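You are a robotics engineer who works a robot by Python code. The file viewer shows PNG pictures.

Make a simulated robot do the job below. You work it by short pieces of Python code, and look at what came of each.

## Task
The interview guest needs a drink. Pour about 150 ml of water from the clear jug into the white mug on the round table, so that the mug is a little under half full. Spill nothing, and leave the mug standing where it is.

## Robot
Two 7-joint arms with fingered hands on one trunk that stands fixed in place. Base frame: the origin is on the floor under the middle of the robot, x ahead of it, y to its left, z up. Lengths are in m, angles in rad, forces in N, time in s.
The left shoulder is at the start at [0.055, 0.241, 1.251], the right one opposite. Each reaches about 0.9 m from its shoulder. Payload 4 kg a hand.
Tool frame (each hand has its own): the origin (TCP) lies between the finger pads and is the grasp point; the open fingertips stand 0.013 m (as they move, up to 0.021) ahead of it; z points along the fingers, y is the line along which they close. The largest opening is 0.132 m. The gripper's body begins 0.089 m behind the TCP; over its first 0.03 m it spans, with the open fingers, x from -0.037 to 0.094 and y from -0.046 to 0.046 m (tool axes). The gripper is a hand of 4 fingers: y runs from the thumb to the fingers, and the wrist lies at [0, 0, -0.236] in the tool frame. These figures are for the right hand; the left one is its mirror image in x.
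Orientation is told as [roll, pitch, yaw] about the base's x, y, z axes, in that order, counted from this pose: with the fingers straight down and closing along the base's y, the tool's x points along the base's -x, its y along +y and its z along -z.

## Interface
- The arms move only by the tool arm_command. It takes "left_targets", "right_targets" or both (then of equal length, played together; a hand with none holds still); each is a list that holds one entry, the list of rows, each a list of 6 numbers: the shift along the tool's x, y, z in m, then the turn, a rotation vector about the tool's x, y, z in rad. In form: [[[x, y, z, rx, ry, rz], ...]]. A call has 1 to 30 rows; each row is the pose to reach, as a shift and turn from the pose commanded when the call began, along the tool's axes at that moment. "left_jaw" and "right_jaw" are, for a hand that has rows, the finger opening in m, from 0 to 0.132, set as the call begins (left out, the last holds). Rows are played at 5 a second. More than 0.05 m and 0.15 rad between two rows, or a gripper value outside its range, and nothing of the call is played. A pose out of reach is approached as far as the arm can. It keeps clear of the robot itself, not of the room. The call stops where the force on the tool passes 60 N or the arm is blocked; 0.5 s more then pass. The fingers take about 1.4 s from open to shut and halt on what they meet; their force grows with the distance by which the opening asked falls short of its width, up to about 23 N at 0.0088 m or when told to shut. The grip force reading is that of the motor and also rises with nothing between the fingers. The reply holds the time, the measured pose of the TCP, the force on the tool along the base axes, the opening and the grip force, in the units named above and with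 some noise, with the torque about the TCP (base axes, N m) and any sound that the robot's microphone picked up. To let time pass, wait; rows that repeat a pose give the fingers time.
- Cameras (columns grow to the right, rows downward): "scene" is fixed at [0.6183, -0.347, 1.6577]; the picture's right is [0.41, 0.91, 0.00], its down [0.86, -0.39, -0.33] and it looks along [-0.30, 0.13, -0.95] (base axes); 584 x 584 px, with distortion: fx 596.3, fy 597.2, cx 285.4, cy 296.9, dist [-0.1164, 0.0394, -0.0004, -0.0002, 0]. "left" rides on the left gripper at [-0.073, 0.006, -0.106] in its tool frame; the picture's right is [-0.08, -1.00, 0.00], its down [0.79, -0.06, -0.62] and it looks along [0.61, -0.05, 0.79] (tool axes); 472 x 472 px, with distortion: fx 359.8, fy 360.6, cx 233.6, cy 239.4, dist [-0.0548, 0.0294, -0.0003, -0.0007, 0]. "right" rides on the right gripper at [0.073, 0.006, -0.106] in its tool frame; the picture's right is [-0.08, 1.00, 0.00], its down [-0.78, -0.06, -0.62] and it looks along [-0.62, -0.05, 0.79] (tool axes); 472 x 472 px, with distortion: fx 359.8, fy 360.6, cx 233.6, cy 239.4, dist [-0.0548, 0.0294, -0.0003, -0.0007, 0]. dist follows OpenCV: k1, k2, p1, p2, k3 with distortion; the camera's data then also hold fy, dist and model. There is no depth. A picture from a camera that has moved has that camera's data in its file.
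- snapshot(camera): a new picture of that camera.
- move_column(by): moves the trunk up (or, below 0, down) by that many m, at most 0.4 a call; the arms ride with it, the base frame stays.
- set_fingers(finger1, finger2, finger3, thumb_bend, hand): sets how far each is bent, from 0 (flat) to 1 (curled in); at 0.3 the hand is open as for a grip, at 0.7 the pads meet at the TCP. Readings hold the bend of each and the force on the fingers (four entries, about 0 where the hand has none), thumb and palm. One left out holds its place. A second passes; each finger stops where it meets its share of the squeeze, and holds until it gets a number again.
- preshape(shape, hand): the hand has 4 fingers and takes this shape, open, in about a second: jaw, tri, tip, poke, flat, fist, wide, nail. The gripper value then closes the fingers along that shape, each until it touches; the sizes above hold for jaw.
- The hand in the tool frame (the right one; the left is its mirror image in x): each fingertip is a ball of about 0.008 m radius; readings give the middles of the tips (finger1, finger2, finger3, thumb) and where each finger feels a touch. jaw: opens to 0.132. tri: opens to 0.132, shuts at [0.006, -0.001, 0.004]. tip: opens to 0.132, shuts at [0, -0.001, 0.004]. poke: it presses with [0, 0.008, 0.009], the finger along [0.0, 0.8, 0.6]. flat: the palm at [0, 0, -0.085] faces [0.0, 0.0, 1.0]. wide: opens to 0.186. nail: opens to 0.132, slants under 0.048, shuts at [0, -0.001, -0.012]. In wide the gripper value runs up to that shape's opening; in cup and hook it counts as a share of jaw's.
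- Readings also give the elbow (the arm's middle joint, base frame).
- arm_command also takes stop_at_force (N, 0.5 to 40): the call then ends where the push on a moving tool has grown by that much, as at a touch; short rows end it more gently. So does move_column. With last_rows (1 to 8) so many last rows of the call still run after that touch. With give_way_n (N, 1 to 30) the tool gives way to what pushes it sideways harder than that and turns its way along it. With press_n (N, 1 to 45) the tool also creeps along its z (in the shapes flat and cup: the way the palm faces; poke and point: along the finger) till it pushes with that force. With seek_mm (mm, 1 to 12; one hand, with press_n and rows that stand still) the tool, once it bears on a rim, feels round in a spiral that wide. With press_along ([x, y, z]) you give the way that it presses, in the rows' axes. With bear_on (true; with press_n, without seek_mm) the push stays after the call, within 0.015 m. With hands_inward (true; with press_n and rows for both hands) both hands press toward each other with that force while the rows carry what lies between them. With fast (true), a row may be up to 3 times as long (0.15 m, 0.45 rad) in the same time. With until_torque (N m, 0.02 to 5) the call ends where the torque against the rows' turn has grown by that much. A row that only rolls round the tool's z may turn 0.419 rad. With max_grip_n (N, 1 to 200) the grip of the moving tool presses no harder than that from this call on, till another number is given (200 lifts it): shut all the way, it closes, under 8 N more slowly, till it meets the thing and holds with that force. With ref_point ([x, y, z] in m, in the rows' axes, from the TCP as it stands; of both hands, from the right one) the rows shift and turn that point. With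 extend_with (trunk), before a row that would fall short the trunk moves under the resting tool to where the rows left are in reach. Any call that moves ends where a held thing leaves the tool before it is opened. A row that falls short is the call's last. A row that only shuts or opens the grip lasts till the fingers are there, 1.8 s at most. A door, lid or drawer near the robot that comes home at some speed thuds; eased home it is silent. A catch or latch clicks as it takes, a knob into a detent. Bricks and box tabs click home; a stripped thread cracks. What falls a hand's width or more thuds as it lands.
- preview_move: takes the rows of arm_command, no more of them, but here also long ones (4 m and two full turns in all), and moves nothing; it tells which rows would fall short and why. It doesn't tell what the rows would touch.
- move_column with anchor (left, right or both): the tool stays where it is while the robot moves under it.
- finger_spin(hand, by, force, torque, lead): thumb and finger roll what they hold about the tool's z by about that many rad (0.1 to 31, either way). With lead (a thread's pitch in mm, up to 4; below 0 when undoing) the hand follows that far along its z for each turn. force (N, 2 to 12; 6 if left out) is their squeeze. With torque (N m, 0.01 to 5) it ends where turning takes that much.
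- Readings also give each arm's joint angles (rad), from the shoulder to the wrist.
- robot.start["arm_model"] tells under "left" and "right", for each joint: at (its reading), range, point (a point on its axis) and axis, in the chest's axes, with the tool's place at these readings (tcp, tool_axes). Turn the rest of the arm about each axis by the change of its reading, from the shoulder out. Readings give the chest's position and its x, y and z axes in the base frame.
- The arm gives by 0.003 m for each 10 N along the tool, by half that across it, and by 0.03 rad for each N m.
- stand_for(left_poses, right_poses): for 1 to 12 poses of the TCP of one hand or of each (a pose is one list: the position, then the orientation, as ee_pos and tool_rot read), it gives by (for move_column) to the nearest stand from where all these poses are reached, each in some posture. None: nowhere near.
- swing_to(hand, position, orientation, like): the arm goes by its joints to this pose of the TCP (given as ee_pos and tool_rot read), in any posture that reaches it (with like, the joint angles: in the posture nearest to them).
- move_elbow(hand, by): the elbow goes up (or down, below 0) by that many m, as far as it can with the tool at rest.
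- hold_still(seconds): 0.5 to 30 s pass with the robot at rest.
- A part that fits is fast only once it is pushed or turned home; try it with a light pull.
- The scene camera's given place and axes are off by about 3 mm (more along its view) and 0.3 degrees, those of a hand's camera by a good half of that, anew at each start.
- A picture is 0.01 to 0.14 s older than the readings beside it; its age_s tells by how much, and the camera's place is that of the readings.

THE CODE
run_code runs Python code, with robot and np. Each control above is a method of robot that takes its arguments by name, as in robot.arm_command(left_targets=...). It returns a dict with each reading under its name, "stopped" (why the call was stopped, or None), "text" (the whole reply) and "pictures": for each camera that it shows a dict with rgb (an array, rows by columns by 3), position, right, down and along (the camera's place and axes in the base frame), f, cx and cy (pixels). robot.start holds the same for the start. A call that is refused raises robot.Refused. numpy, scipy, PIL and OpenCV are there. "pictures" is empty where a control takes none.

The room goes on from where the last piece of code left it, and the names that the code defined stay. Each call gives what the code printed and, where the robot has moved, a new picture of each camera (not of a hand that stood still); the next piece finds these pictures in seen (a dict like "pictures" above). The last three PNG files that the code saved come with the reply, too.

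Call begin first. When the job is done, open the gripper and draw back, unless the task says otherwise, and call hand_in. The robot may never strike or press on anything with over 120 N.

Request:
begin()

```text
The code runs in /workdir/runs/start0.
t: 0.0
left_ee_pos: [0.4549, -0.0647, 1.1189]
left_tool_rot: [0.001, 0.0, 0.001]
left_contact_force: [0.1, 0.4, 0.1]
left_torque: [-0.04, 0.02, 0.0]
left_gripper_width: 0.1317
left_gripper_force: 0.0
left_shape: jaw
left_bend: [0.3, 0.3, 0.3, 0.3]
left_finger forces: [0.0, 0.0, 0.0, 0.1, 0.0, 0.0]
left_fingertips: [[-0.0233, 0.0745, 0.005], [0.0005, 0.0744, 0.0048], [0.0226, 0.0738, 0.005], [0.0003, -0.0764, 0.0046]]
left_joint angles: [2.155, 0.044, 1.201, 1.55, 2.166, 1.295, -0.258]
left_elbow: [0.3506, 0.2246, 1.4315]
right_ee_pos: [0.326, -0.4266, 1.0954]
right_tool_rot: [-0.001, 0.002, 0.0]
right_contact_force: [-0.5, -0.2, -0.3]
right_torque: [0.0, -0.04, 0.03]
right_gripper_width: 0.1314
right_gripper_force: 0.0
right_shape: jaw
right_bend: [0.3, 0.3, 0.3, 0.3]
right_finger forces: [0.0, 0.0, 0.0, 0.0, 0.1, 0.0]
right_fingertips: [[0.0226, 0.0738, 0.0053], [-0.0007, 0.0735, 0.0054], [-0.0232, 0.0737, 0.0052], [-0.0003, -0.0748, 0.0037]]
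right_joint angles: [2.525, -0.281, -0.962, 2.258, -2.251, 0.913, 0.126]
right_elbow: [0.2723, -0.17, 1.5085]
trunk travel left (down, up): [-0.263, 0.088]
chest position: [0.0341, -0.0003, 1.2511]
chest axes: [[0.9998, 0.0, -0.0208], [0.0, 1.0, 0.0], [0.0208, 0.0, 0.9998]]
at 0 s; pictures: scene, right, left
```

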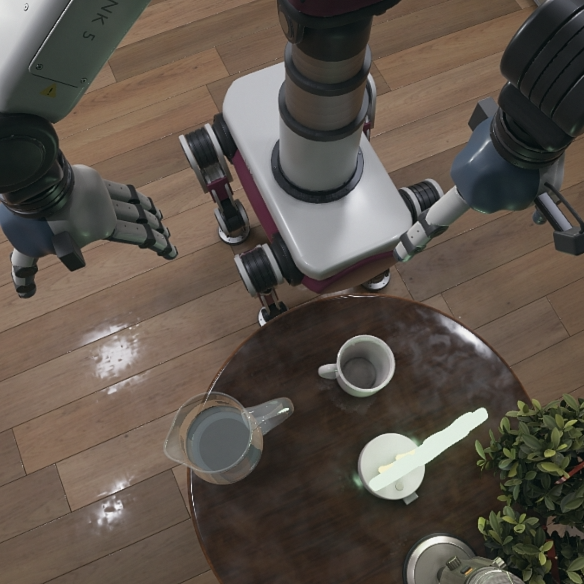

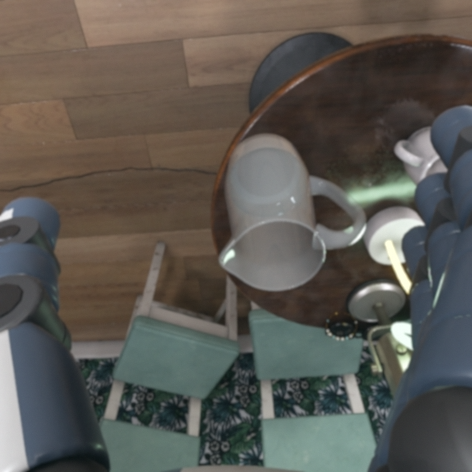

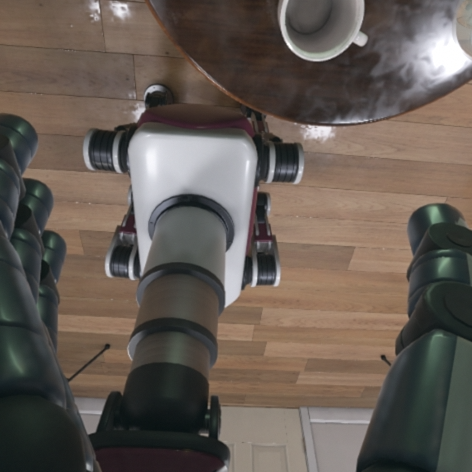

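```python
import cv2, json
from PIL import Image
S=robot.start
print(S.keys())
for k,p in S['pictures'].items():
    print(k,{a:(b if a!='rgb' else b.shape) for a,b in p.items()})
print(S['arm_model'])
def up(p,name,box=None,s=3):
    im=Image.fromarray(p['rgb'])
    if box: im=im.crop(box)
    im=im.resize((int(im.width*s),int(im.height*s)),Image.BICUBIC); im.save(name)
P0=S['pictures']
up(P0['scene'],'a.png',(140,280,584,584),3)
up(P0['right'],'b.png',(190,80,472,400),4)
up(P0['left'],'c.png',(230,0,472,150),4)
```

```text
dict_keys(['stopped', 'text', 't', 'left_ee_pos', 'left_tool_rot', 'left_contact_force', 'left_torque', 'left_gripper_width', 'left_gripper_force', 'left_shape', 'left_bend', 'left_finger forces', 'left_fingertips', 'left_joint angles', 'left_elbow', 'right_ee_pos', 'right_tool_rot', 'right_contact_force', 'right_torque', 'right_gripper_width', 'right_gripper_force', 'right_shape', 'right_bend', 'right_finger forces', 'right_fingertips', 'right_joint angles', 'right_elbow', 'trunk travel left (down, up)', 'chest position', 'chest axes', 'pictures', 'arm_model'])
scene {'position': array([ 0.6183, -0.347 ,  1.6577]), 'right': array([0.4106, 0.9118, 0.    ]), 'down': array([ 0.8621, -0.3882, -0.3257]), 'along': array([-0.297 ,  0.1337, -0.9455]), 'f': 596.3, 'cx': 285.4, 'cy': 296.9, 'fy': 597.2, 'dist': array([-0.1164,  0.0394, -0.0004, -0.0002,  0.    ]), 'model': 'radial', 'age_s': 0.118, 'rgb': (584, 584, 3)}
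right {'position': array([ 0.2528, -0.4209,  1.2033]), 'right': array([7.810e-02, 9.969e-01, 2.000e-04]), 'down': array([ 0.7858, -0.0617,  0.6154]), 'along': array([ 0.6135, -0.0479, -0.7882]), 'f': 359.8, 'cx': 233.6, 'cy': 239.4, 'fy': 360.6, 'dist': array([-0.0548,  0.0294, -0.0003, -0.0007,  0.    ]), 'model': 'radial', 'age_s': 0.119, 'rgb': (472, 472, 3)}
left {'position': array([ 0.5292, -0.0596,  1.2264]), 'right': array([ 7.900e-02, -9.969e-01,  7.000e-04]), 'down': array([-0.7854, -0.0618,  0.616 ]), 'along': array([-0.614 , -0.0492, -0.7878]), 'f': 359.8, 'cx': 233.6, 'cy': 239.4, 'fy': 360.6, 'dist': array([-0.0548,  0.0294, -0.0003, -0.0007,  0.    ]), 'model': 'radial', 'age_s': 0.117, 'rgb': (472, 472, 3)}
{'left': {'at': [2.15548, 0.04398, 1.20009, 1.5495, 2.1663, 1.29434, -0.25831], 'range': [[-1.15192, 2.96706], [-0.40143, 2.56563], [-2.56563, 2.56563], [0.03491, 2.51327], [-2.86234, 2.86234], [-2.00713, 2.00713], [-3.00197, 3.00197]], 'point': [[0.02, 0.1702, 0.0], [0.02, 0.2412, 0.0], [0.1058, 0.2457, 0.0568], [0.313, 0.228, 0.1808], [0.3638, 0.1356, 0.1706], [0.418, -0.0647, 0.1129], [0.4192, -0.0647, 0.0579]], 'axis': [[0.0, -1.0, 0.0], [-0.552, 0.0, 0.8339], [-0.8331, -0.044, -0.5514], [0.5011, 0.362, -0.786], [-0.252, 0.93, 0.2676], [0.9665, 0.256, 0.0204], [-0.0212, 0.0001, 0.9998]], 'slides': [False, False, False, False, False, False, False], 'tcp': [0.423, -0.0647, -0.1234], 'tool_axes': [[-0.9998, -0.0006, -0.0212], [-0.0006, 1.0, -0.0001], [0.0212, -0.0001, -0.9998]]}, 'right': {'at': [2.52532, -0.28152, -0.96098, 2.25828, -2.25095, 0.91246, 0.12601], 'range': [[-1.15192, 2.96706], [-0.40143, 2.56563], [-2.56563, 2.56563], [0.03491, 2.51327], [-2.86234, 2.86234], [-2.00713, 2.00713], [-3.00197, 3.00197]], 'point': [[0.02, -0.1702, 0.0], [0.02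, -0.2412, 0.0], [0.0772, -0.2126, 0.0807], [0.2288, -0.1698, 0.2646], [0.2646, -0.258, 0.2184], [0.2885, -0.4271, 0.0871], [0.2896, -0.4271, 0.0321]], 'axis': [[0.0, -1.0, 0.0], [0.816, 0.0, -0.578], [0.5553, 0.2779, 0.7839], [0.5769, 0.5502, -0.6037], [0.1107, -0.7849, -0.6097], [0.992, 0.1246, 0.0197], [0.0199, 0.0, -0.9998]], 'slides': [False, False, False, False, False, False, False], 'tcp': [0.2932, -0.4271, -0.1492], 'tool_axes': [[-0.9998, 0.0011, -0.0199], [0.0011, 1.0, 0.0], [0.0199, 0.0, -0.9998]]}}
at 0 s; pictures: a.png, b.png, c.png
```

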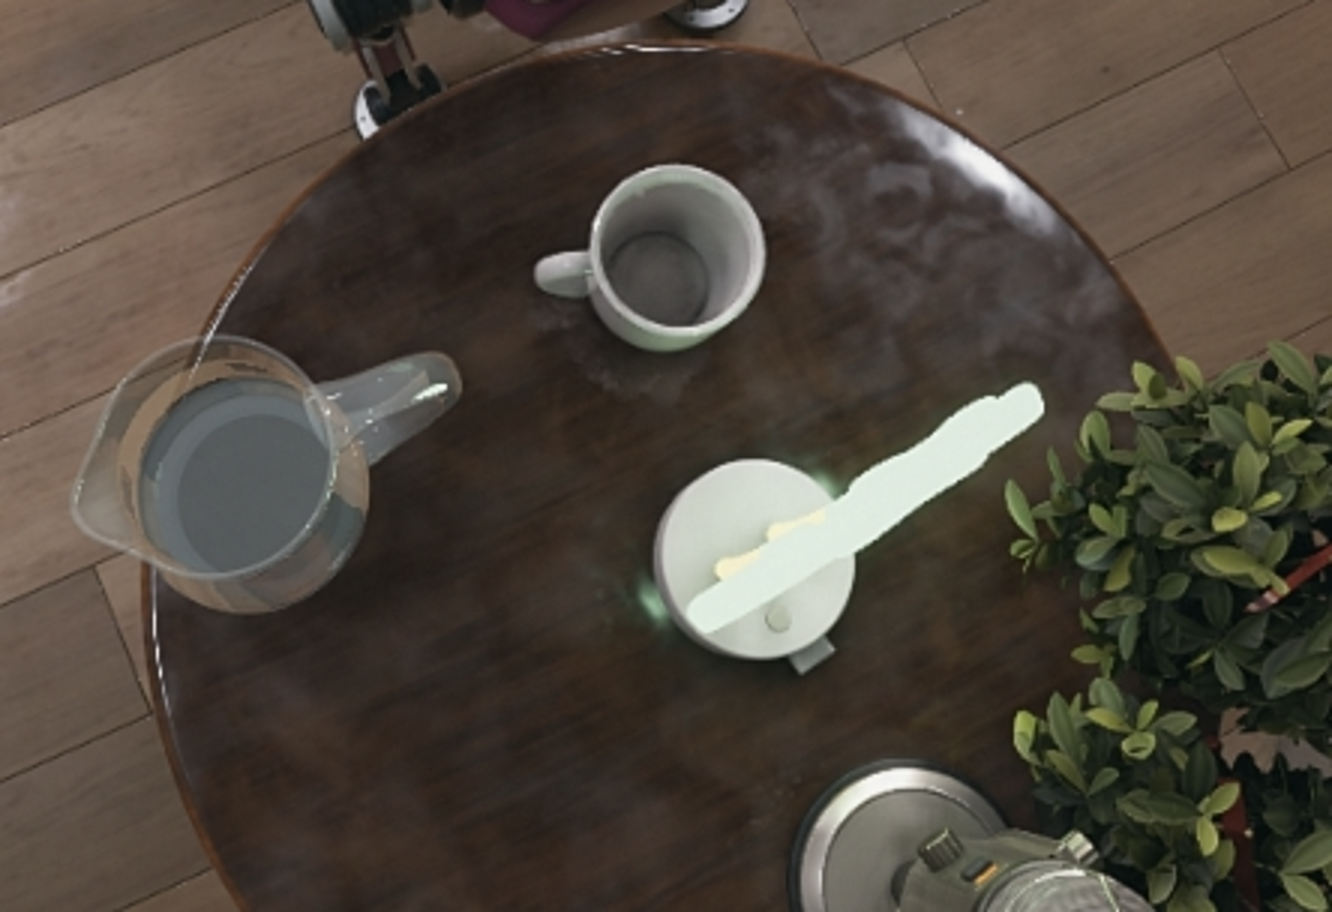

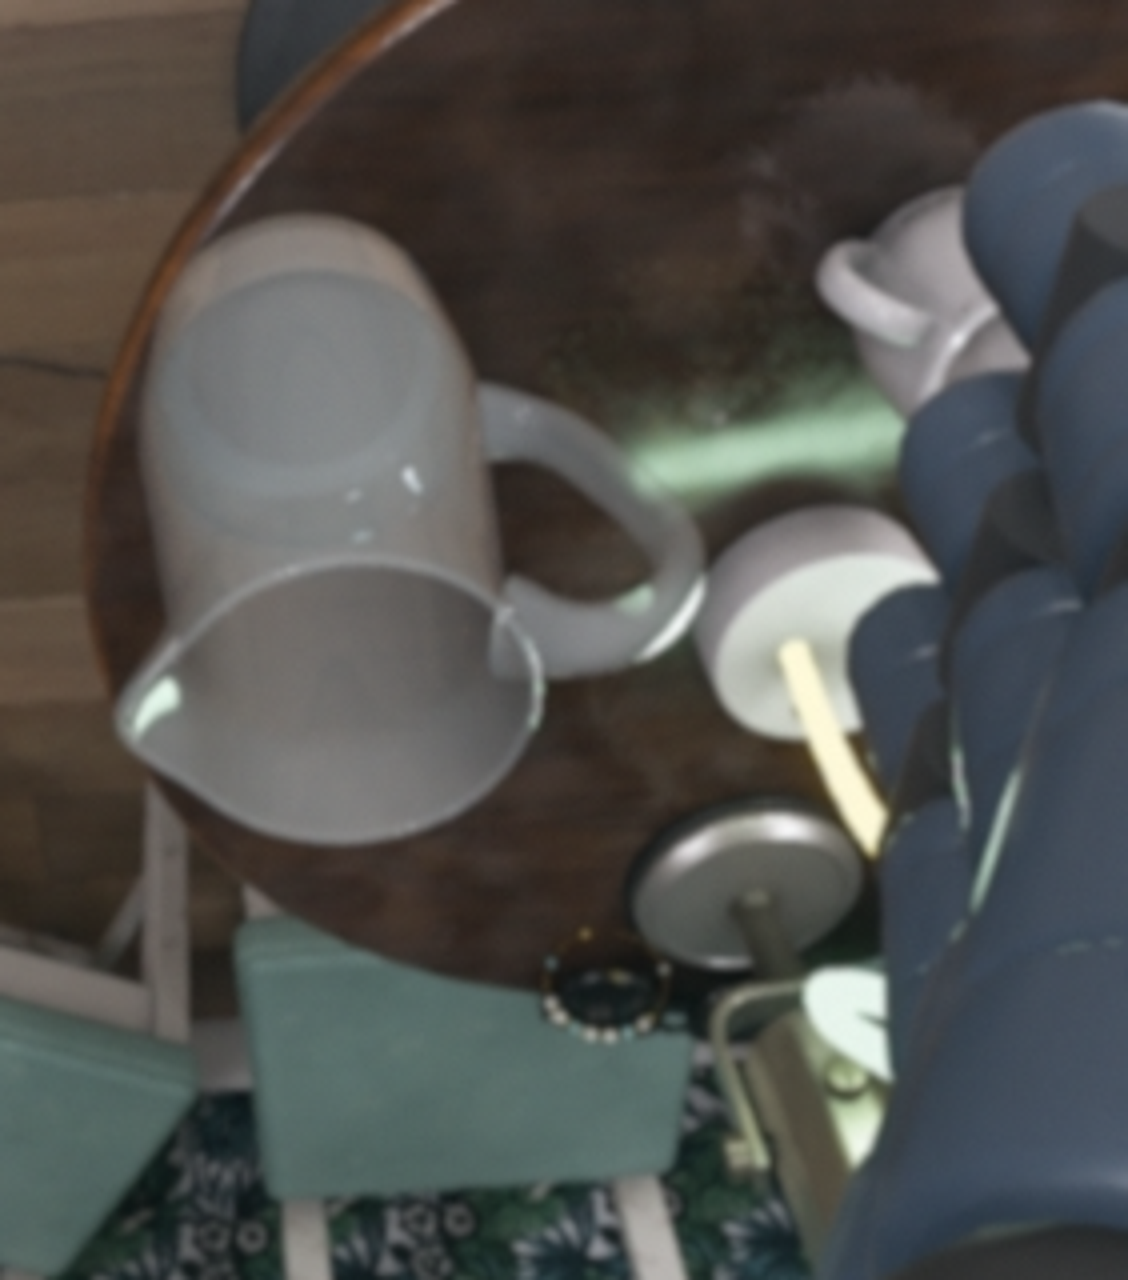

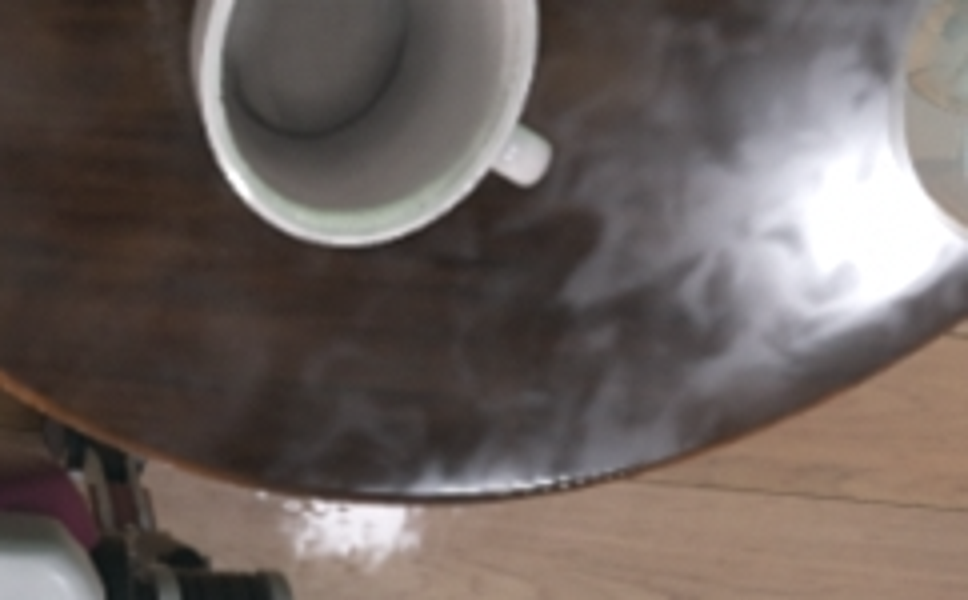

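```python
from scipy.spatial.transform import Rotation as Rot
from scipy.optimize import least_squares
np.set_printoptions(precision=4,suppress=True,linewidth=150)
def Kof(p): return np.array([[p['f'],0,p['cx']],[0,p['fy'],p['cy']],[0,0,1.]])
def ray(p,uv):
    n=cv2.undistortPointsIter(np.array([[uv]],float),Kof(p),np.array(p['dist'],float),None,None,(3,100,1e-9))[0,0] if hasattr(cv2,'undistortPointsIter') else cv2.undistortPoints(np.array([[uv]],float),Kof(p),np.array(p['dist'],float))[0,0]
    d=n[0]*np.array(p['right'])+n[1]*np.array(p['down'])+np.array(p['along'])
    return np.array(p['position']),d/np.linalg.norm(d)
def proj(p,X):
    X=np.atleast_2d(X)-p['position']
    c=np.stack([X@p['right'],X@p['down'],X@p['along']],1)
    x=c[:,0]/c[:,2];y=c[:,1]/c[:,2];r2=x*x+y*y
    k1,k2,p1,p2,k3=p['dist']
    f=1+k1*r2+k2*r2*r2+k3*r2**3
    xd=x*f+2*p1*x*y+p2*(r2+2*x*x); yd=y*f+p1*(r2+2*y*y)+2*p2*x*y
    return np.stack([p['f']*xd+p['cx'],p['fy']*yd+p['cy']],1)
def tri(*obs):
    A=np.zeros((3,3));b=np.zeros(3);rs=[]
    for p,uv in obs:
        o,d=ray(p,uv);M=np.eye(3)-np.outer(d,d);A+=M;b+=M@o;rs.append((o,M))
    X=np.linalg.solve(A,b)
    return X,[round(float(np.linalg.norm(M@(X-o))),4) for o,M in rs]
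def onz(p,uv,z):
    o,d=ray(p,uv);return o+d*(z-o[2])/d[2]
def U(x,y,ox,oy,s): return (ox+(x+.5)/s-.5,oy+(y+.5)/s-.5)
sa=lambda x,y:U(x,y,140,280,3); sb=lambda x,y:U(x,y,190,80,4); sc=lambda x,y:U(x,y,230,0,4)
print('spout',tri((P0['scene'],sa(74,505)),(P0['right'],sb(120,725))))
def fitcirc(obs,x0):
    def res(v):
        r=[]
        for p,uvs in obs:
            for uv in uvs:
                X=onz(p,uv,v[2]); r.append(np.hypot(*(X[:2]-v[:2]))-v[3])
        return r
    s=least_squares(res,x0);return s.x,np.abs(s.fun).max()
print('mug rim',fitcirc([(P0['scene'],[sa(*q) for q in [(680,164),(765,250),(590,255),(675,336),(740,190),(615,193),(738,313),(615,313)]]),(P0['left'],[sc(*q) for q in [(350,246),(200,70),(538,30),(235,180),(490,170),(430,225),(290,232)]])],[.45,-.1,.8,.045]))
print('table',fitcirc([(P0['scene'],[sa(*q) for q in [(660,40),(400,118),(250,255),(143,620),(190,840),(900,90),(1110,260)]]),(P0['left'],[sc(*q) for q in [(0,390),(200,478),(450,505),(700,465),(960,330)]]),(P0['right'],[sb(*q) for q in [(400,3),(200,205),(85,520),(110,700)]])],[.6,-.1,.7,.3]))
print('jug rim',fitcirc([(P0['scene'],[sa(*q) for q in [(220,337),(300,372),(338,450),(310,535),(220,577),(160,360)]]),(P0['right'],[sb(*q) for q in [(360,560),(480,590),(543,680),(490,785),(340,843),(260,583)]])],[.5,-.4,.9,.05]))
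```

```text
spout (array([ 0.5028, -0.4562,  0.9176]), [0.001, 0.001])
mug rim (array([ 0.4901, -0.1572,  0.7867,  0.0434]), np.float64(0.0019203914450748594))
table (array([ 0.6296, -0.2034,  0.696 ,  0.2887]), np.float64(0.00558806649777055))
jug rim (array([ 0.5079, -0.3944,  0.9121,  0.0491]), np.float64(0.0025729966026227513))
at 0 s; pictures: none, as the robot has not moved
```

```python
R0=np.diag([-1.,1,-1])
def rpy2R(r): return Rot.from_euler('xyz',r).as_matrix()@R0
def R2rpy(R): return Rot.from_matrix(R@R0.T).as_euler('xyz')
last=dict(S)
cmd={h:(np.array(S[h+'_ee_pos']),rpy2R(S[h+'_tool_rot'])) for h in('left','right')}
def upd(r):
    global last
    last.update({k:v for k,v in r.items() if k!='pictures'}); return r
def meas(h): return np.array(last[h+'_ee_pos']),rpy2R(last[h+'_tool_rot'])
def sync(h): cmd[h]=meas(h)
def rel(h,p,R,base=None):
    p0,Q=base or cmd[h]
    return list(map(float,np.r_[Q.T@(np.array(p)-p0),Rot.from_matrix(Q.T@R).as_rotvec()]))
def interp(p0,Q,p,R,dl=0.03,da=0.1,smooth=True):
    rv=Rot.from_matrix(Q.T@R).as_rotvec()
    n=max(1,int(np.ceil(max(np.linalg.norm(p-p0)/dl,np.linalg.norm(rv)/da)*(1.5 if smooth else 1))))
    out=[]
    for i in range(1,n+1):
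        s=i/n
        if smooth: s=3*s*s-2*s**3
        out.append((p0+(p-p0)*s,Q@Rot.from_rotvec(rv*s).as_matrix()))
    return out
def show(h,r=None):
    r=r or last
    print('t',r['t'],h,'pos',np.array(r[h+'_ee_pos']),'rot',np.array(r[h+'_tool_rot']),'F',r[h+'_contact_force'],'T',r[h+'_torque'],'w',r[h+'_gripper_width'],'gf',r[h+'_gripper_force'],'q',r[h+'_joint angles'],'elbow',r[h+'_elbow'],'stop',r.get('stopped'))
def play(h,poses,**kw):
    r=None
    for i in range(0,len(poses),30):
        ch=poses[i:i+30]
        r=upd(robot.arm_command(**{h+'_targets':[[rel(h,p,R) for p,R in ch]]},**kw))
        if r['stopped']:
            print('STOPPED',r['stopped']); sync(h); return r
        cmd[h]=(np.array(ch[-1][0]),ch[-1][1])
    return r
def move(h,p,R=None,dl=0.03,da=0.1,smooth=True,**kw):
    p=np.array(p,float); R=cmd[h][1] if R is None else R
    r=play(h,interp(*cmd[h],p,R,dl,da,smooth),**kw); show(h); return r
def prev(h,poses):
    r=robot.preview_move(**{h+'_targets':[[rel(h,p,R) for p,R in poses]]}); return r['text']
def Rzx(z,x):
    z=np.array(z,float);z/=np.linalg.norm(z);x=np.array(x,float);x-=z*(x@z);x/=np.linalg.norm(x)
    return np.stack([x,np.cross(z,x),z],1)
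def snap(c):
    r=robot.snapshot(camera=c); return r['pictures'][c]
R1=rpy2R([0,-0.6,0]); print(R1)
print(prev('right',[(np.array([0.32,-0.42,0.95]),R1)]))
print(prev('right',[(np.array([0.32,-0.42,0.90]),rpy2R([0,-0.8,0]))]))
```

```text
[[-0.8253  0.      0.5646]
 [ 0.      1.      0.    ]
 [-0.5646  0.     -0.8253]]
right hand would fall short: row 1 (row 1: joint 4 at its end (1 is at the shoulder); short by 0.063 m and 0.262 rad; the last pose is in reach with the trunk moved by 0.05 m; with extend_with the robot looks for a place from which the rows are in reach)
right fingertips at the last pose, as now bent (base frame): [[0.304, -0.346, 0.934], [0.322, -0.346, 0.947], [0.341, -0.346, 0.96], [0.322, -0.495, 0.947]]
right hand would fall short: row 1 (row 1: joint 4 at its end (1 is at the shoulder); short by 0.109 m and 0.454 rad; another posture of the arm reaches the last pose; with extend_with the robot looks for a place from which the rows are in reach)
right fingertips at the last pose, as now bent (base frame): [[0.307, -0.346, 0.881], [0.323, -0.346, 0.897], [0.339, -0.346, 0.914], [0.322, -0.495, 0.898]]
at 0 s; pictures: scene
```

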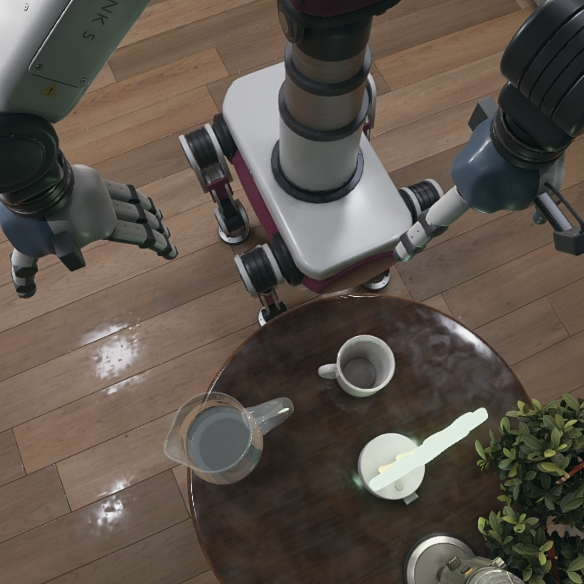

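```python
AM=S['arm_model']
def chest(): return np.array(last['chest position']),np.array(last['chest axes']).T
def fk(h,q,ch=None,pts=False):
    m=AM[h];cp,cR=ch or chest()
    R=np.eye(3);t=np.zeros(3);P=[];A=[]
    for i in range(7):
        a=np.array(m['axis'][i]);a/=np.linalg.norm(a);p=np.array(m['point'][i])
        P.append(cp+cR@(R@p+t));A.append(cR@R@a)
        Ri=Rot.from_rotvec(a*(q[i]-m['at'][i])).as_matrix()
        t=R@(p-Ri@p)+t;R=R@Ri
    X=cp+cR@(R@np.array(m['tcp'])+t);Q=cR@R@np.array(m['tool_axes']).T
    return (X,Q,np.array(P),np.array(A)) if pts else (X,Q)
for h in('left','right'):
    print(fk(h,S[h+'_joint angles'],pts=True)[:3])
def ik(h,p,R,q0,ch=None,it=60,marg=0.05):
    rg=np.array(AM[h]['range']);q=np.array(q0,float)
    for _ in range(it):
        X,Q,P,A=fk(h,q,ch,True)
        e=np.r_[p-X,0.3*Rot.from_matrix(R@Q.T).as_rotvec()]
        if np.linalg.norm(e)<2e-4: break
        J=np.vstack([np.cross(A,X-P).T,0.3*A.T])
        for k in range(3):
            dq=J.T@np.linalg.solve(J@J.T+1e-4*np.eye(6),e)
            bad=((q<=rg[:,0]+marg+1e-6)&(dq<0))|((q>=rg[:,1]-marg-1e-6)&(dq>0))
            if not bad.any(): break
            J[:,bad]=0
        dq*=min(1,0.4/np.abs(dq).max()); q=np.clip(q+dq,rg[:,0]+marg,rg[:,1]-marg)
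    return q,np.linalg.norm(e)
def iks(h,p,R,n=30,ch=None):
    rg=np.array(AM[h]['range']);out=[];rs=np.random.RandomState(0)
    for i in range(n):
        q,e=ik(h,p,R,rs.uniform(rg[:,0],rg[:,1]),ch)
        if e<1e-3: out.append(q)
    return out
for pos,rp in [([0.33,-0.55,0.95],[0,-0.6,0.5]),([0.36,-0.58,0.93],[0,-0.6,0.8]),([0.42,-0.62,0.9],[0,-0.7,1.1])]:
    print(prev('right',[(np.array(pos),rpy2R(rp))]))
```

```text
(array([ 0.4541, -0.0651,  1.1189]), array([[-1.    ,  0.    , -0.0001],
       [ 0.    ,  1.    ,  0.0001],
       [ 0.0001,  0.0001, -1.    ]]), array([[ 0.0541,  0.1699,  1.2507],
       [ 0.0541,  0.2409,  1.2507],
       [ 0.1411,  0.2454,  1.3056],
       [ 0.3509,  0.2277,  1.4252],
       [ 0.4014,  0.1352,  1.414 ],
       [ 0.4541, -0.0651,  1.3553],
       [ 0.4542, -0.0651,  1.3002]]))
(array([ 0.324 , -0.4277,  1.0959]), array([[-1.    ,  0.002 , -0.0009],
       [ 0.002 ,  1.    ,  0.0002],
       [ 0.0009,  0.0002, -1.    ]]), array([[ 0.0541, -0.1705,  1.2507],
       [ 0.0541, -0.2415,  1.2507],
       [ 0.113 , -0.213 ,  1.3302],
       [ 0.2684, -0.1703,  1.5109],
       [ 0.3032, -0.2585,  1.464 ],
       [ 0.3242, -0.4277,  1.3323],
       [ 0.3242, -0.4277,  1.2772]]))
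every row is in reach
right fingertips at the last pose, as now bent (base frame): [[0.28, -0.493, 0.934], [0.297, -0.484, 0.947], [0.313, -0.475, 0.96], [0.367, -0.615, 0.947]]
every row is in reach
right fingertips at the last pose, as now bent (base frame): [[0.295, -0.54, 0.913], [0.308, -0.527, 0.927], [0.322, -0.513, 0.94], [0.415, -0.631, 0.927]]
every row is in reach
right fingertips at the last pose, as now bent (base frame): [[0.347, -0.6, 0.882], [0.355, -0.584, 0.897], [0.363, -0.568, 0.912], [0.487, -0.652, 0.898]]
at 0 s; pictures: scene
```

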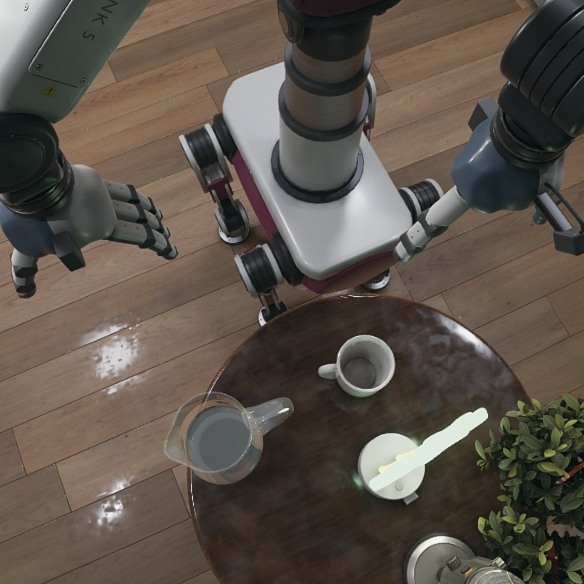

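```python
move('right',[0.33,-0.55,0.95],rpy2R([0,-0.6,0.5]))
V=[snap('right')]
up(V[-1],'a.png',None,2.5)
```

```text
t 2.8 right pos [ 0.3294 -0.551   0.9508] rot [ 0.001 -0.597  0.5  ] F [0.6, 0.4, 0.6] T [0.01, -0.01, -0.02] w 0.1314 gf 0.0 q [2.66, 0.784, -0.972, 1.958, -1.998, 0.719, -1.14] elbow [0.1793, -0.4992, 1.4419] stop None
at 3 s; pictures: scene, right, a.png
```

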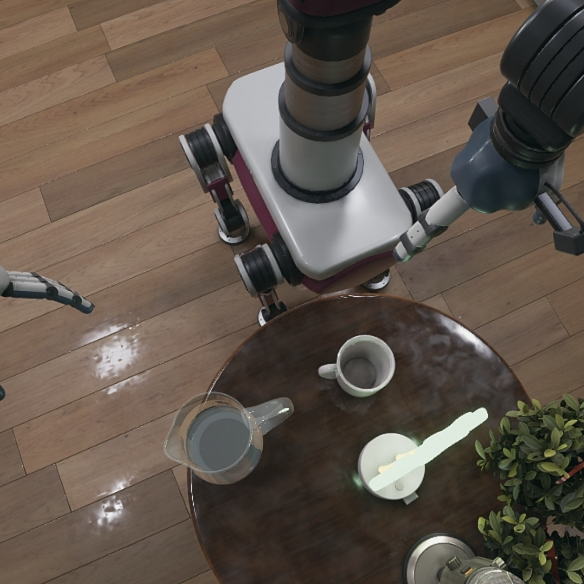

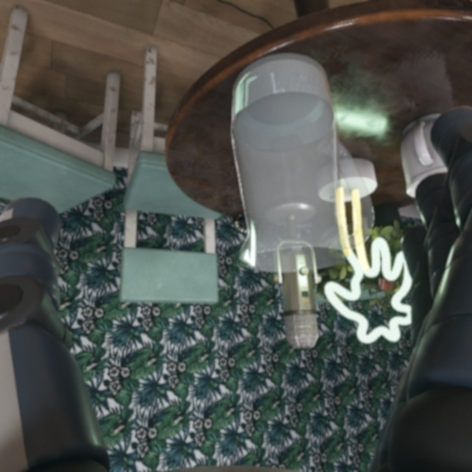

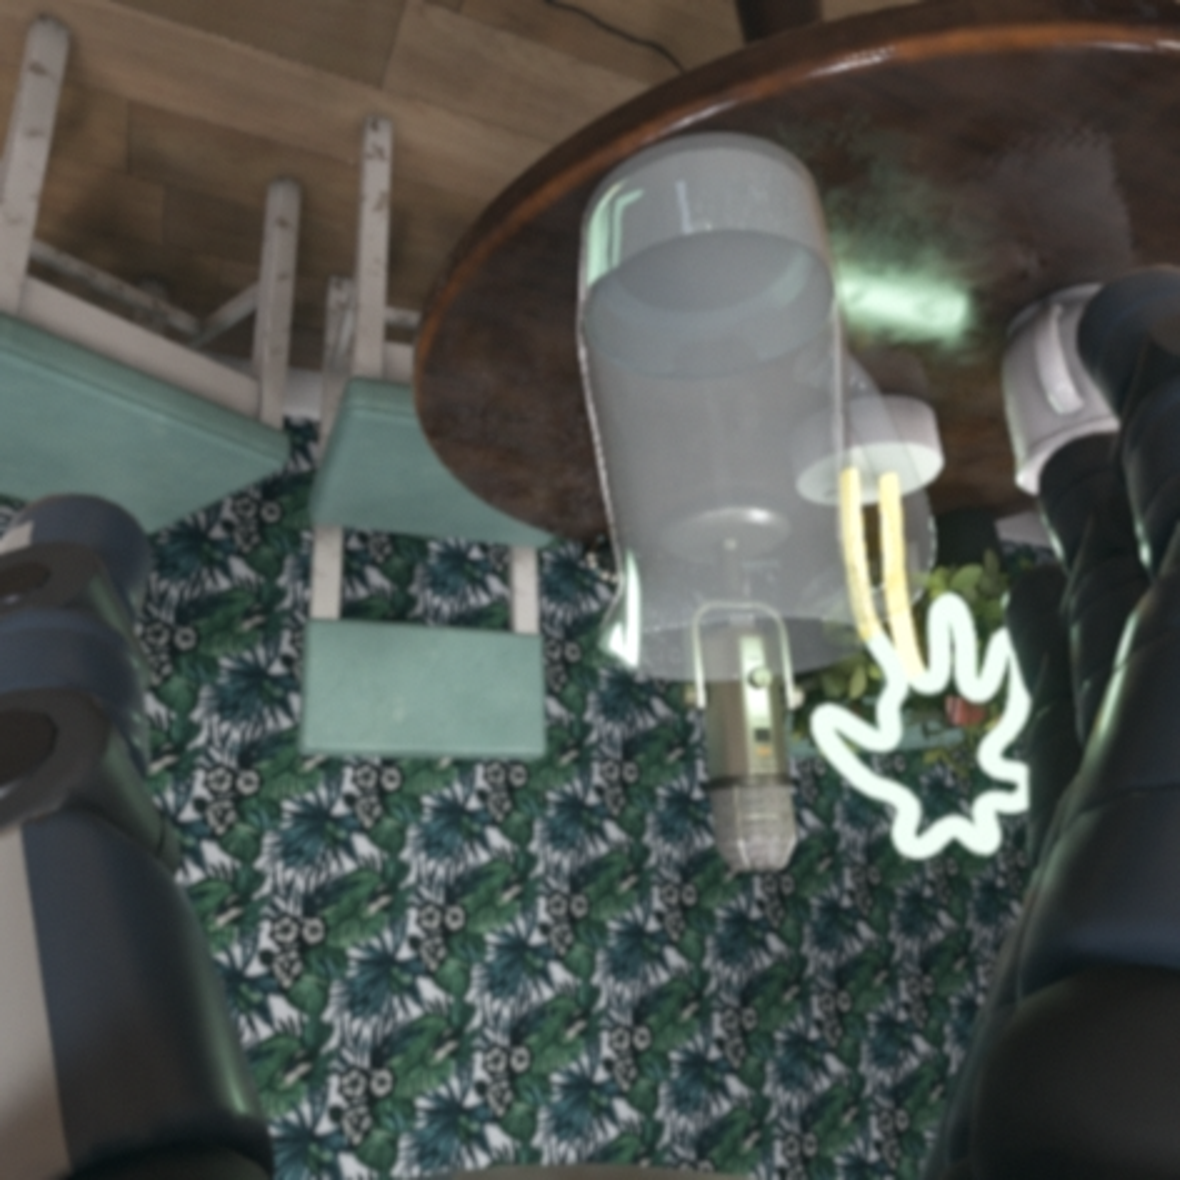

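```python
r=upd(robot.move_column(by=0.08)); print(r['text']); sync('left'); sync('right')
for pos,rp in [([0.33,-0.40,0.93],[0,-0.55,0.0]),([0.33,-0.38,0.90],[0,-0.6,0.0]),([0.33,-0.38,0.88],[0,-0.65,0.0])]:
    print(prev('right',[(np.array(pos),rpy2R(rp))]))
```

```text
t: 4.3
left_ee_pos: [0.4559, -0.0641, 1.1991]
left_tool_rot: [0.001, 0.0, 0.001]
left_contact_force: [-0.9, -0.8, -0.5]
left_torque: [0.03, 0.01, 0.02]
left_gripper_width: 0.1317
left_gripper_force: 0.1
left_shape: jaw
left_bend: [0.3, 0.3, 0.3, 0.3]
left_finger forces: [0.1, 0.0, 0.1, 0.0, 0.0, 0.1]
left_fingertips: [[-0.0233, 0.0745, 0.005], [0.0005, 0.0744, 0.0048], [0.0226, 0.0738, 0.005], [0.0003, -0.0764, 0.0046]]
left_joint angles: [2.047, 0.068, 1.293, 1.534, 2.065, 1.374, -0.222]
left_elbow: [0.3592, 0.2365, 1.4822]
right_ee_pos: [0.3295, -0.5502, 1.0302]
right_tool_rot: [0.003, -0.604, 0.5]
right_contact_force: [0.2, 0.1, -0.1]
right_torque: [0.0, 0.01, 0.03]
right_gripper_width: 0.1314
right_gripper_force: 0.1
right_shape: jaw
right_bend: [0.3, 0.3, 0.3, 0.3]
right_finger forces: [0.0, 0.1, 0.1, 0.0, 0.0, 0.0]
right_fingertips: [[0.0226, 0.0738, 0.0053], [-0.0007, 0.0735, 0.0054], [-0.0232, 0.0737, 0.0052], [-0.0003, -0.0748, 0.0037]]
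right_joint angles: [2.267, 0.59, -0.984, 1.951, -1.688, 1.075, -1.26]
right_elbow: [0.2674, -0.4528, 1.494]
trunk travel left (down, up): [-0.343, 0.008]
chest position: [0.0303, -0.0003, 1.3314]
chest axes: [[1.0, 0.0, -0.0007], [0.0, 1.0, 0.0002], [0.0007, -0.0002, 1.0]]
every row is in reach
right fingertips at the last pose, as now bent (base frame): [[0.313, -0.327, 0.914], [0.333, -0.327, 0.926], [0.353, -0.327, 0.938], [0.332, -0.476, 0.927]]
every row is in reach
right fingertips at the last pose, as now bent (base frame): [[0.314, -0.307, 0.883], [0.333, -0.307, 0.896], [0.352, -0.307, 0.909], [0.332, -0.456, 0.897]]
every row is in reach
right fingertips at the last pose, as now bent (base frame): [[0.315, -0.307, 0.862], [0.333, -0.307, 0.876], [0.352, -0.307, 0.89], [0.332, -0.456, 0.877]]
at 4 s; pictures: scene, right, left
```

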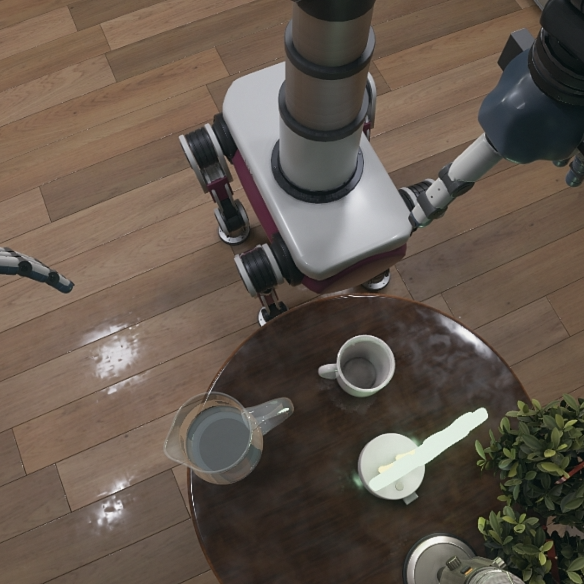

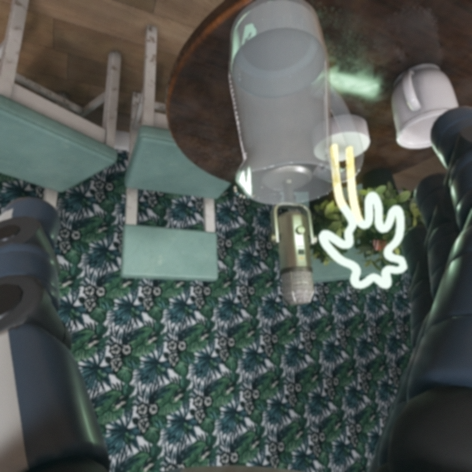

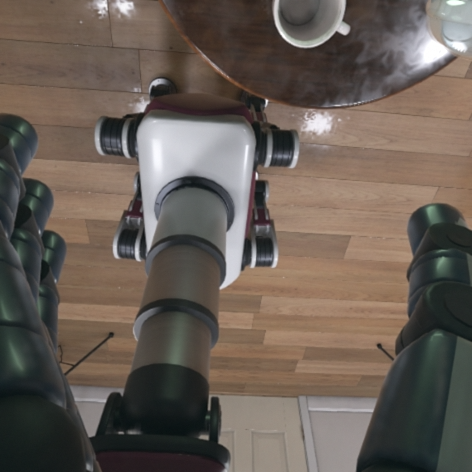

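```python
V.append(seen['right']); V.append(seen['left'])
move('right',[0.33,-0.38,0.95],rpy2R([0,-0.45,0.0]))
V.append(snap('right'))
move('right',[0.33,-0.37,0.86],rpy2R([0,-0.62,0.0]))
V.append(snap('right'))
def up2(p,name,box=None,s=3,flip=False,gain=1.0):
    im=Image.fromarray(np.clip(p['rgb'].astype(float)*gain,0,255).astype(np.uint8))
    if box: im=im.crop(box)
    im=im.resize((int(im.width*s),int(im.height*s)),Image.BICUBIC)
    if flip: im=im.rotate(180)
    im.save(name)
up2(V[-2],'a.png',(100,30,420,350),4,gain=1.4)
up2(V[-1],'b.png',(100,80,420,400),4,gain=1.4)
```

```text
t 6.8 right pos [ 0.3306 -0.3808  0.9501] rot [-0.003 -0.447 -0.002] F [0.1, 0.0, 0.3] T [0.01, -0.02, 0.04] w 0.1314 gf 0.0 q [2.054, 0.318, -0.433, 2.452, -0.536, 0.92, -1.555] elbow [0.347, -0.3574, 1.4586] stop None
t 8.2 right pos [ 0.3293 -0.3708  0.8595] rot [-0.008 -0.616  0.001] F [0.1, -0.3, 0.1] T [0.0, -0.02, 0.01] w 0.1314 gf 0.0 q [1.634, 0.421, -0.223, 2.258, -0.421, 1.267, -1.681] elbow [0.3621, -0.3885, 1.3222] stop None
at 8 s; pictures: scene, right, a.png, b.png
```

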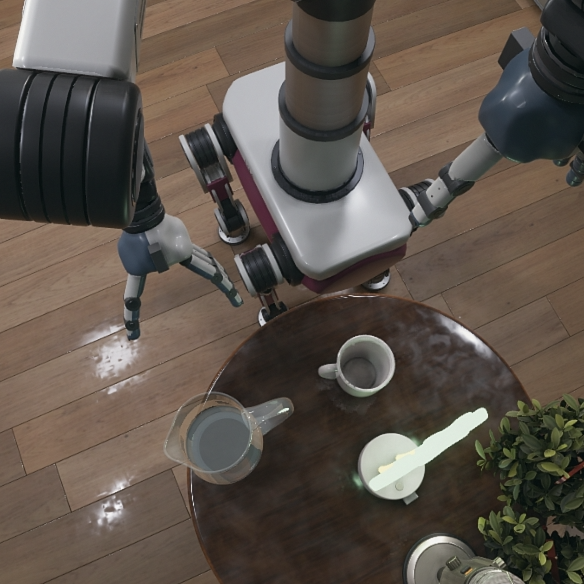

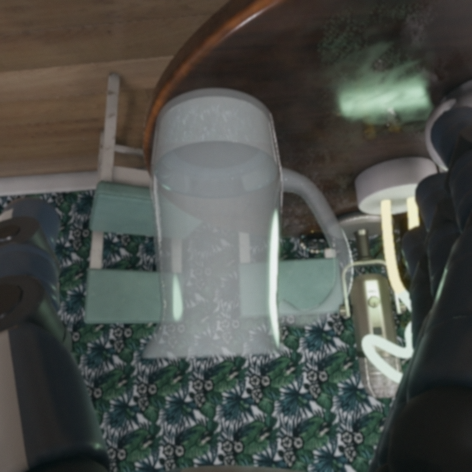

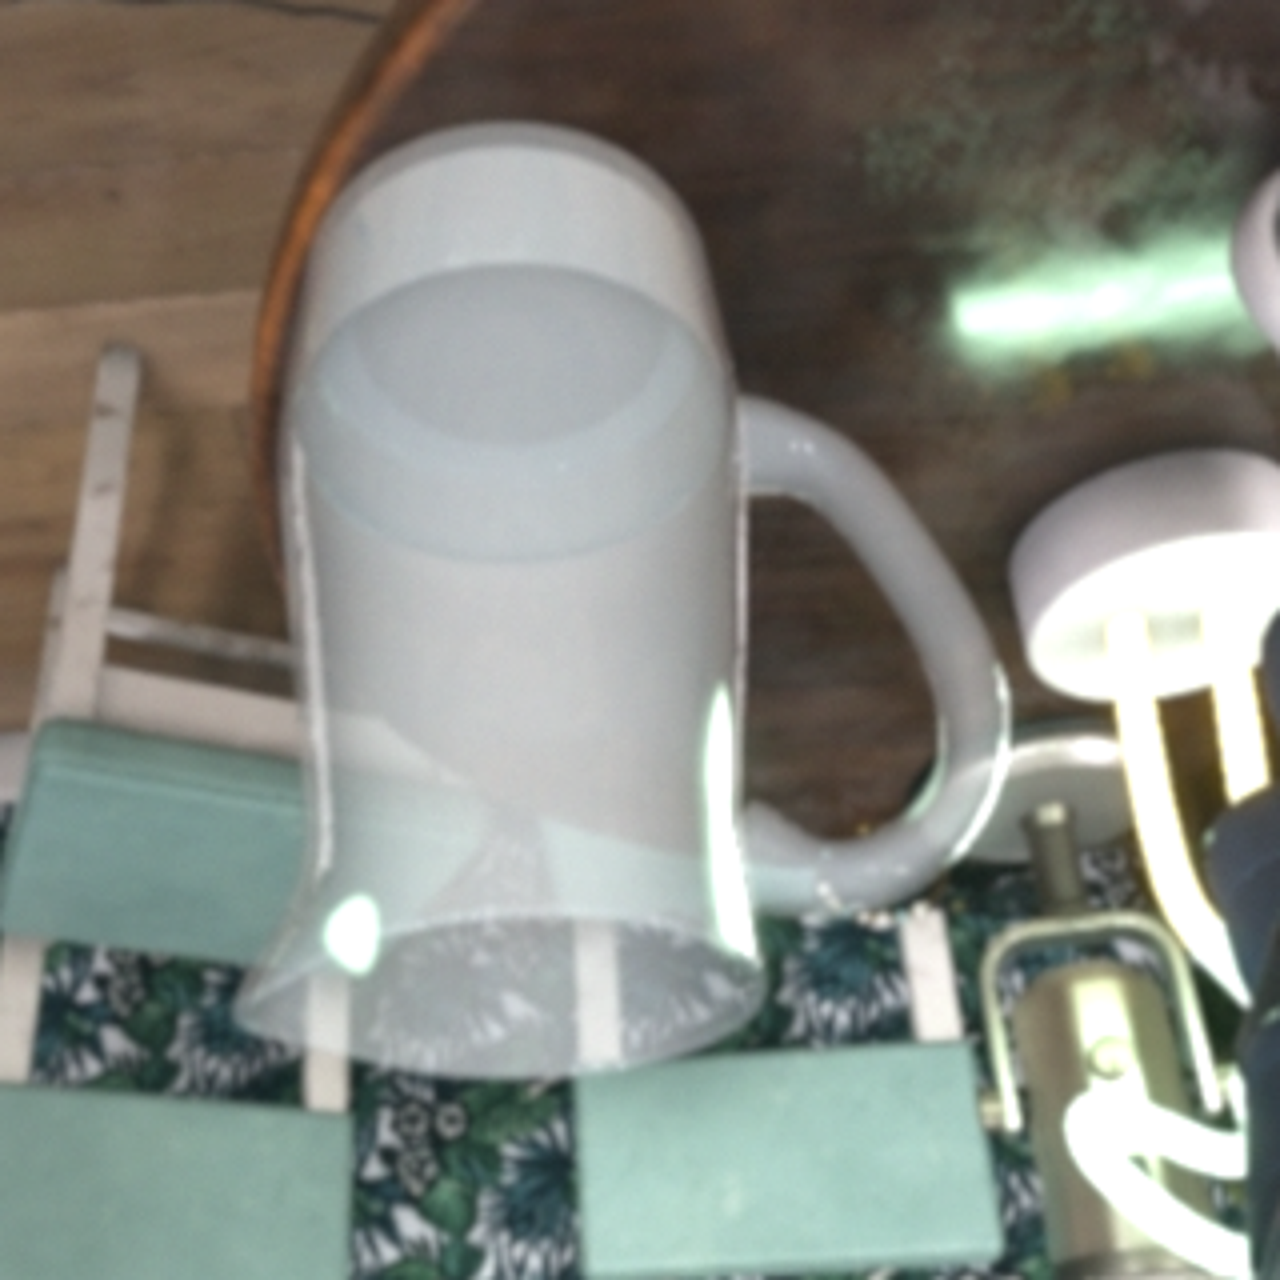

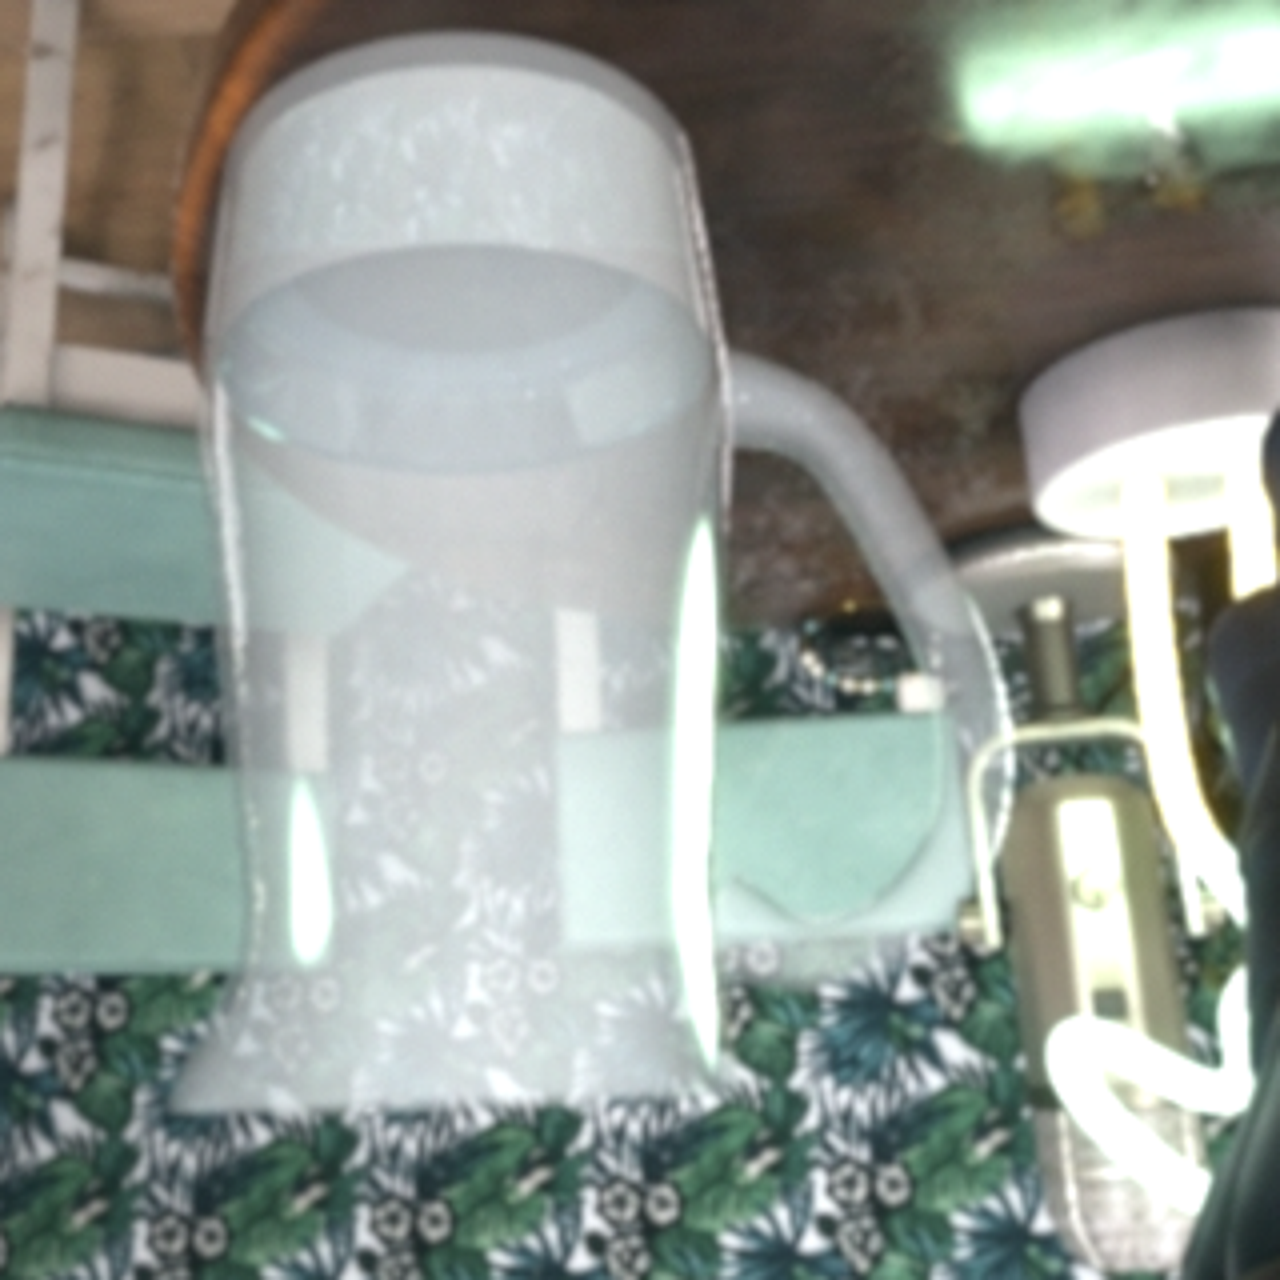

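```python
va=lambda x,y:U(x,y,100,30,4); vb=lambda x,y:U(x,y,100,80,4); v0=lambda x,y:U(x,y,0,0,2.5)
A_,B_=V[-2],V[-1]
print('water',fitcirc([(A_,[va(*q) for q in [(520,263),(296,405),(730,400),(510,562),(370,300),(660,300),(370,527),(650,527)]]),(B_,[vb(*q) for q in [(470,243),(218,362),(712,360),(460,473),(300,275),(630,275)]]),(P0['scene'],[sa(*q) for q in [(245,378),(140,470),(170,410)]]),(V[0],[v0(*q) for q in [(740,230),(586,320),(690,378)]])],[.5,-.39,.76,.05]))
print('base',fitcirc([(A_,[va(*q) for q in [(510,121),(400,148),(620,148)]]),(B_,[vb(*q) for q in [(465,31),(330,60),(600,62)]]),(P0['right'],[sb(*q) for q in [(305,213),(230,232),(385,235)]]),(V[0],[v0(*q) for q in [(725,132),(640,155),(790,155)]])],[.5,-.39,.70,.05]))
print('inner bottom',fitcirc([(A_,[va(*q) for q in [(510,143),(520,446),(400,412),(635,412)]]),(B_,[vb(*q) for q in [(465,65),(465,354),(340,322),(595,322)]]),(P0['scene'],[sa(*q) for q in [(255,413),(177,495),(200,440)]])],[.5,-.39,.71,.05]))
print('rim',fitcirc([(P0['scene'],[sa(*q) for q in [(220,337),(300,372),(338,450),(310,535),(220,577)]]),(P0['right'],[sb(*q) for q in [(360,560),(480,590),(543,680),(490,785),(340,843)]]),(A_,[va(*q) for q in [(520,917),(765,988),(520,1076),(700,935),(690,1045)]])],[.5,-.4,.9,.05]))
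print('spout',tri((P0['scene'],sa(73,505)),(P0['right'],sb(118,725)),(A_,va(235,1015)),(B_,vb(167,1110))))
print('handle tip',tri((P0['scene'],sa(460,378)),(A_,va(1008,730)),(B_,vb(1014,770))))
def rectify(p,o,u,v,ur,vr,name,s=4000,gain=1.3,grid=0.02):
    us=np.arange(ur[0],ur[1],1/s);vs=np.arange(vr[1],vr[0],-1/s)
    UU,VV=np.meshgrid(us,vs)
    X=np.array(o)+UU.reshape(-1,1)*np.array(u)+VV.reshape(-1,1)*np.array(v)
    m=proj(p,X).reshape(UU.shape+(2,)).astype(np.float32)
    im=cv2.remap(np.clip(p['rgb']*gain,0,255).astype(np.uint8),m[...,0],m[...,1],cv2.INTER_CUBIC)
    for a in np.arange(np.ceil(ur[0]/grid),ur[1]/grid)*grid:
        x=int((a-ur[0])*s);cv2.line(im,(x,0),(x,im.shape[0]),(255,0,0),1);cv2.putText(im,'%.2f'%a,(x+2,12),0,.45,(255,255,0),1)
    for a in np.arange(np.ceil(vr[0]/grid),vr[1]/grid)*grid:
        y=int((vr[1]-a)*s);cv2.line(im,(0,y),(im.shape[1],y),(255,0,0),1);cv2.putText(im,'%.2f'%a,(2,y-2),0,.45,(255,255,0),1)
    if name: Image.fromarray(im).save(name)
    return im
rectify(A_,[0.508,-0.394,0],[0,1,0],[0,0,1],(-0.09,0.13),(0.67,0.94),'a.png')
rectify(B_,[0.508,-0.394,0],[0,1,0],[0,0,1],(-0.09,0.13),(0.67,0.94),'b.png')
rectify(P0['scene'],[0.508,-0.394,0.87],[0,1,0],[-1,0,0],(-0.09,0.13),(-0.08,0.08),'c.png',gain=1.8)
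```

```text
water (array([ 0.5058, -0.3959,  0.7534,  0.0559]), np.float64(0.004703177599687261))
base (array([ 0.5081, -0.3953,  0.7021,  0.0553]), np.float64(0.0022454997337789037))
inner bottom (array([ 0.5126, -0.3917,  0.7105,  0.0543]), np.float64(0.009418136176480886))
rim (array([ 0.5076, -0.3948,  0.9121,  0.0493]), np.float64(0.002809489514341623))
spout (array([ 0.5036, -0.4578,  0.9124]), [0.0018, 0.0032, 0.0005, 0.0022])
handle tip (array([ 0.51  , -0.2845,  0.8502]), [0.0028, 0.0017, 0.0013])
at 8 s; pictures: a.png, b.png, c.png
```

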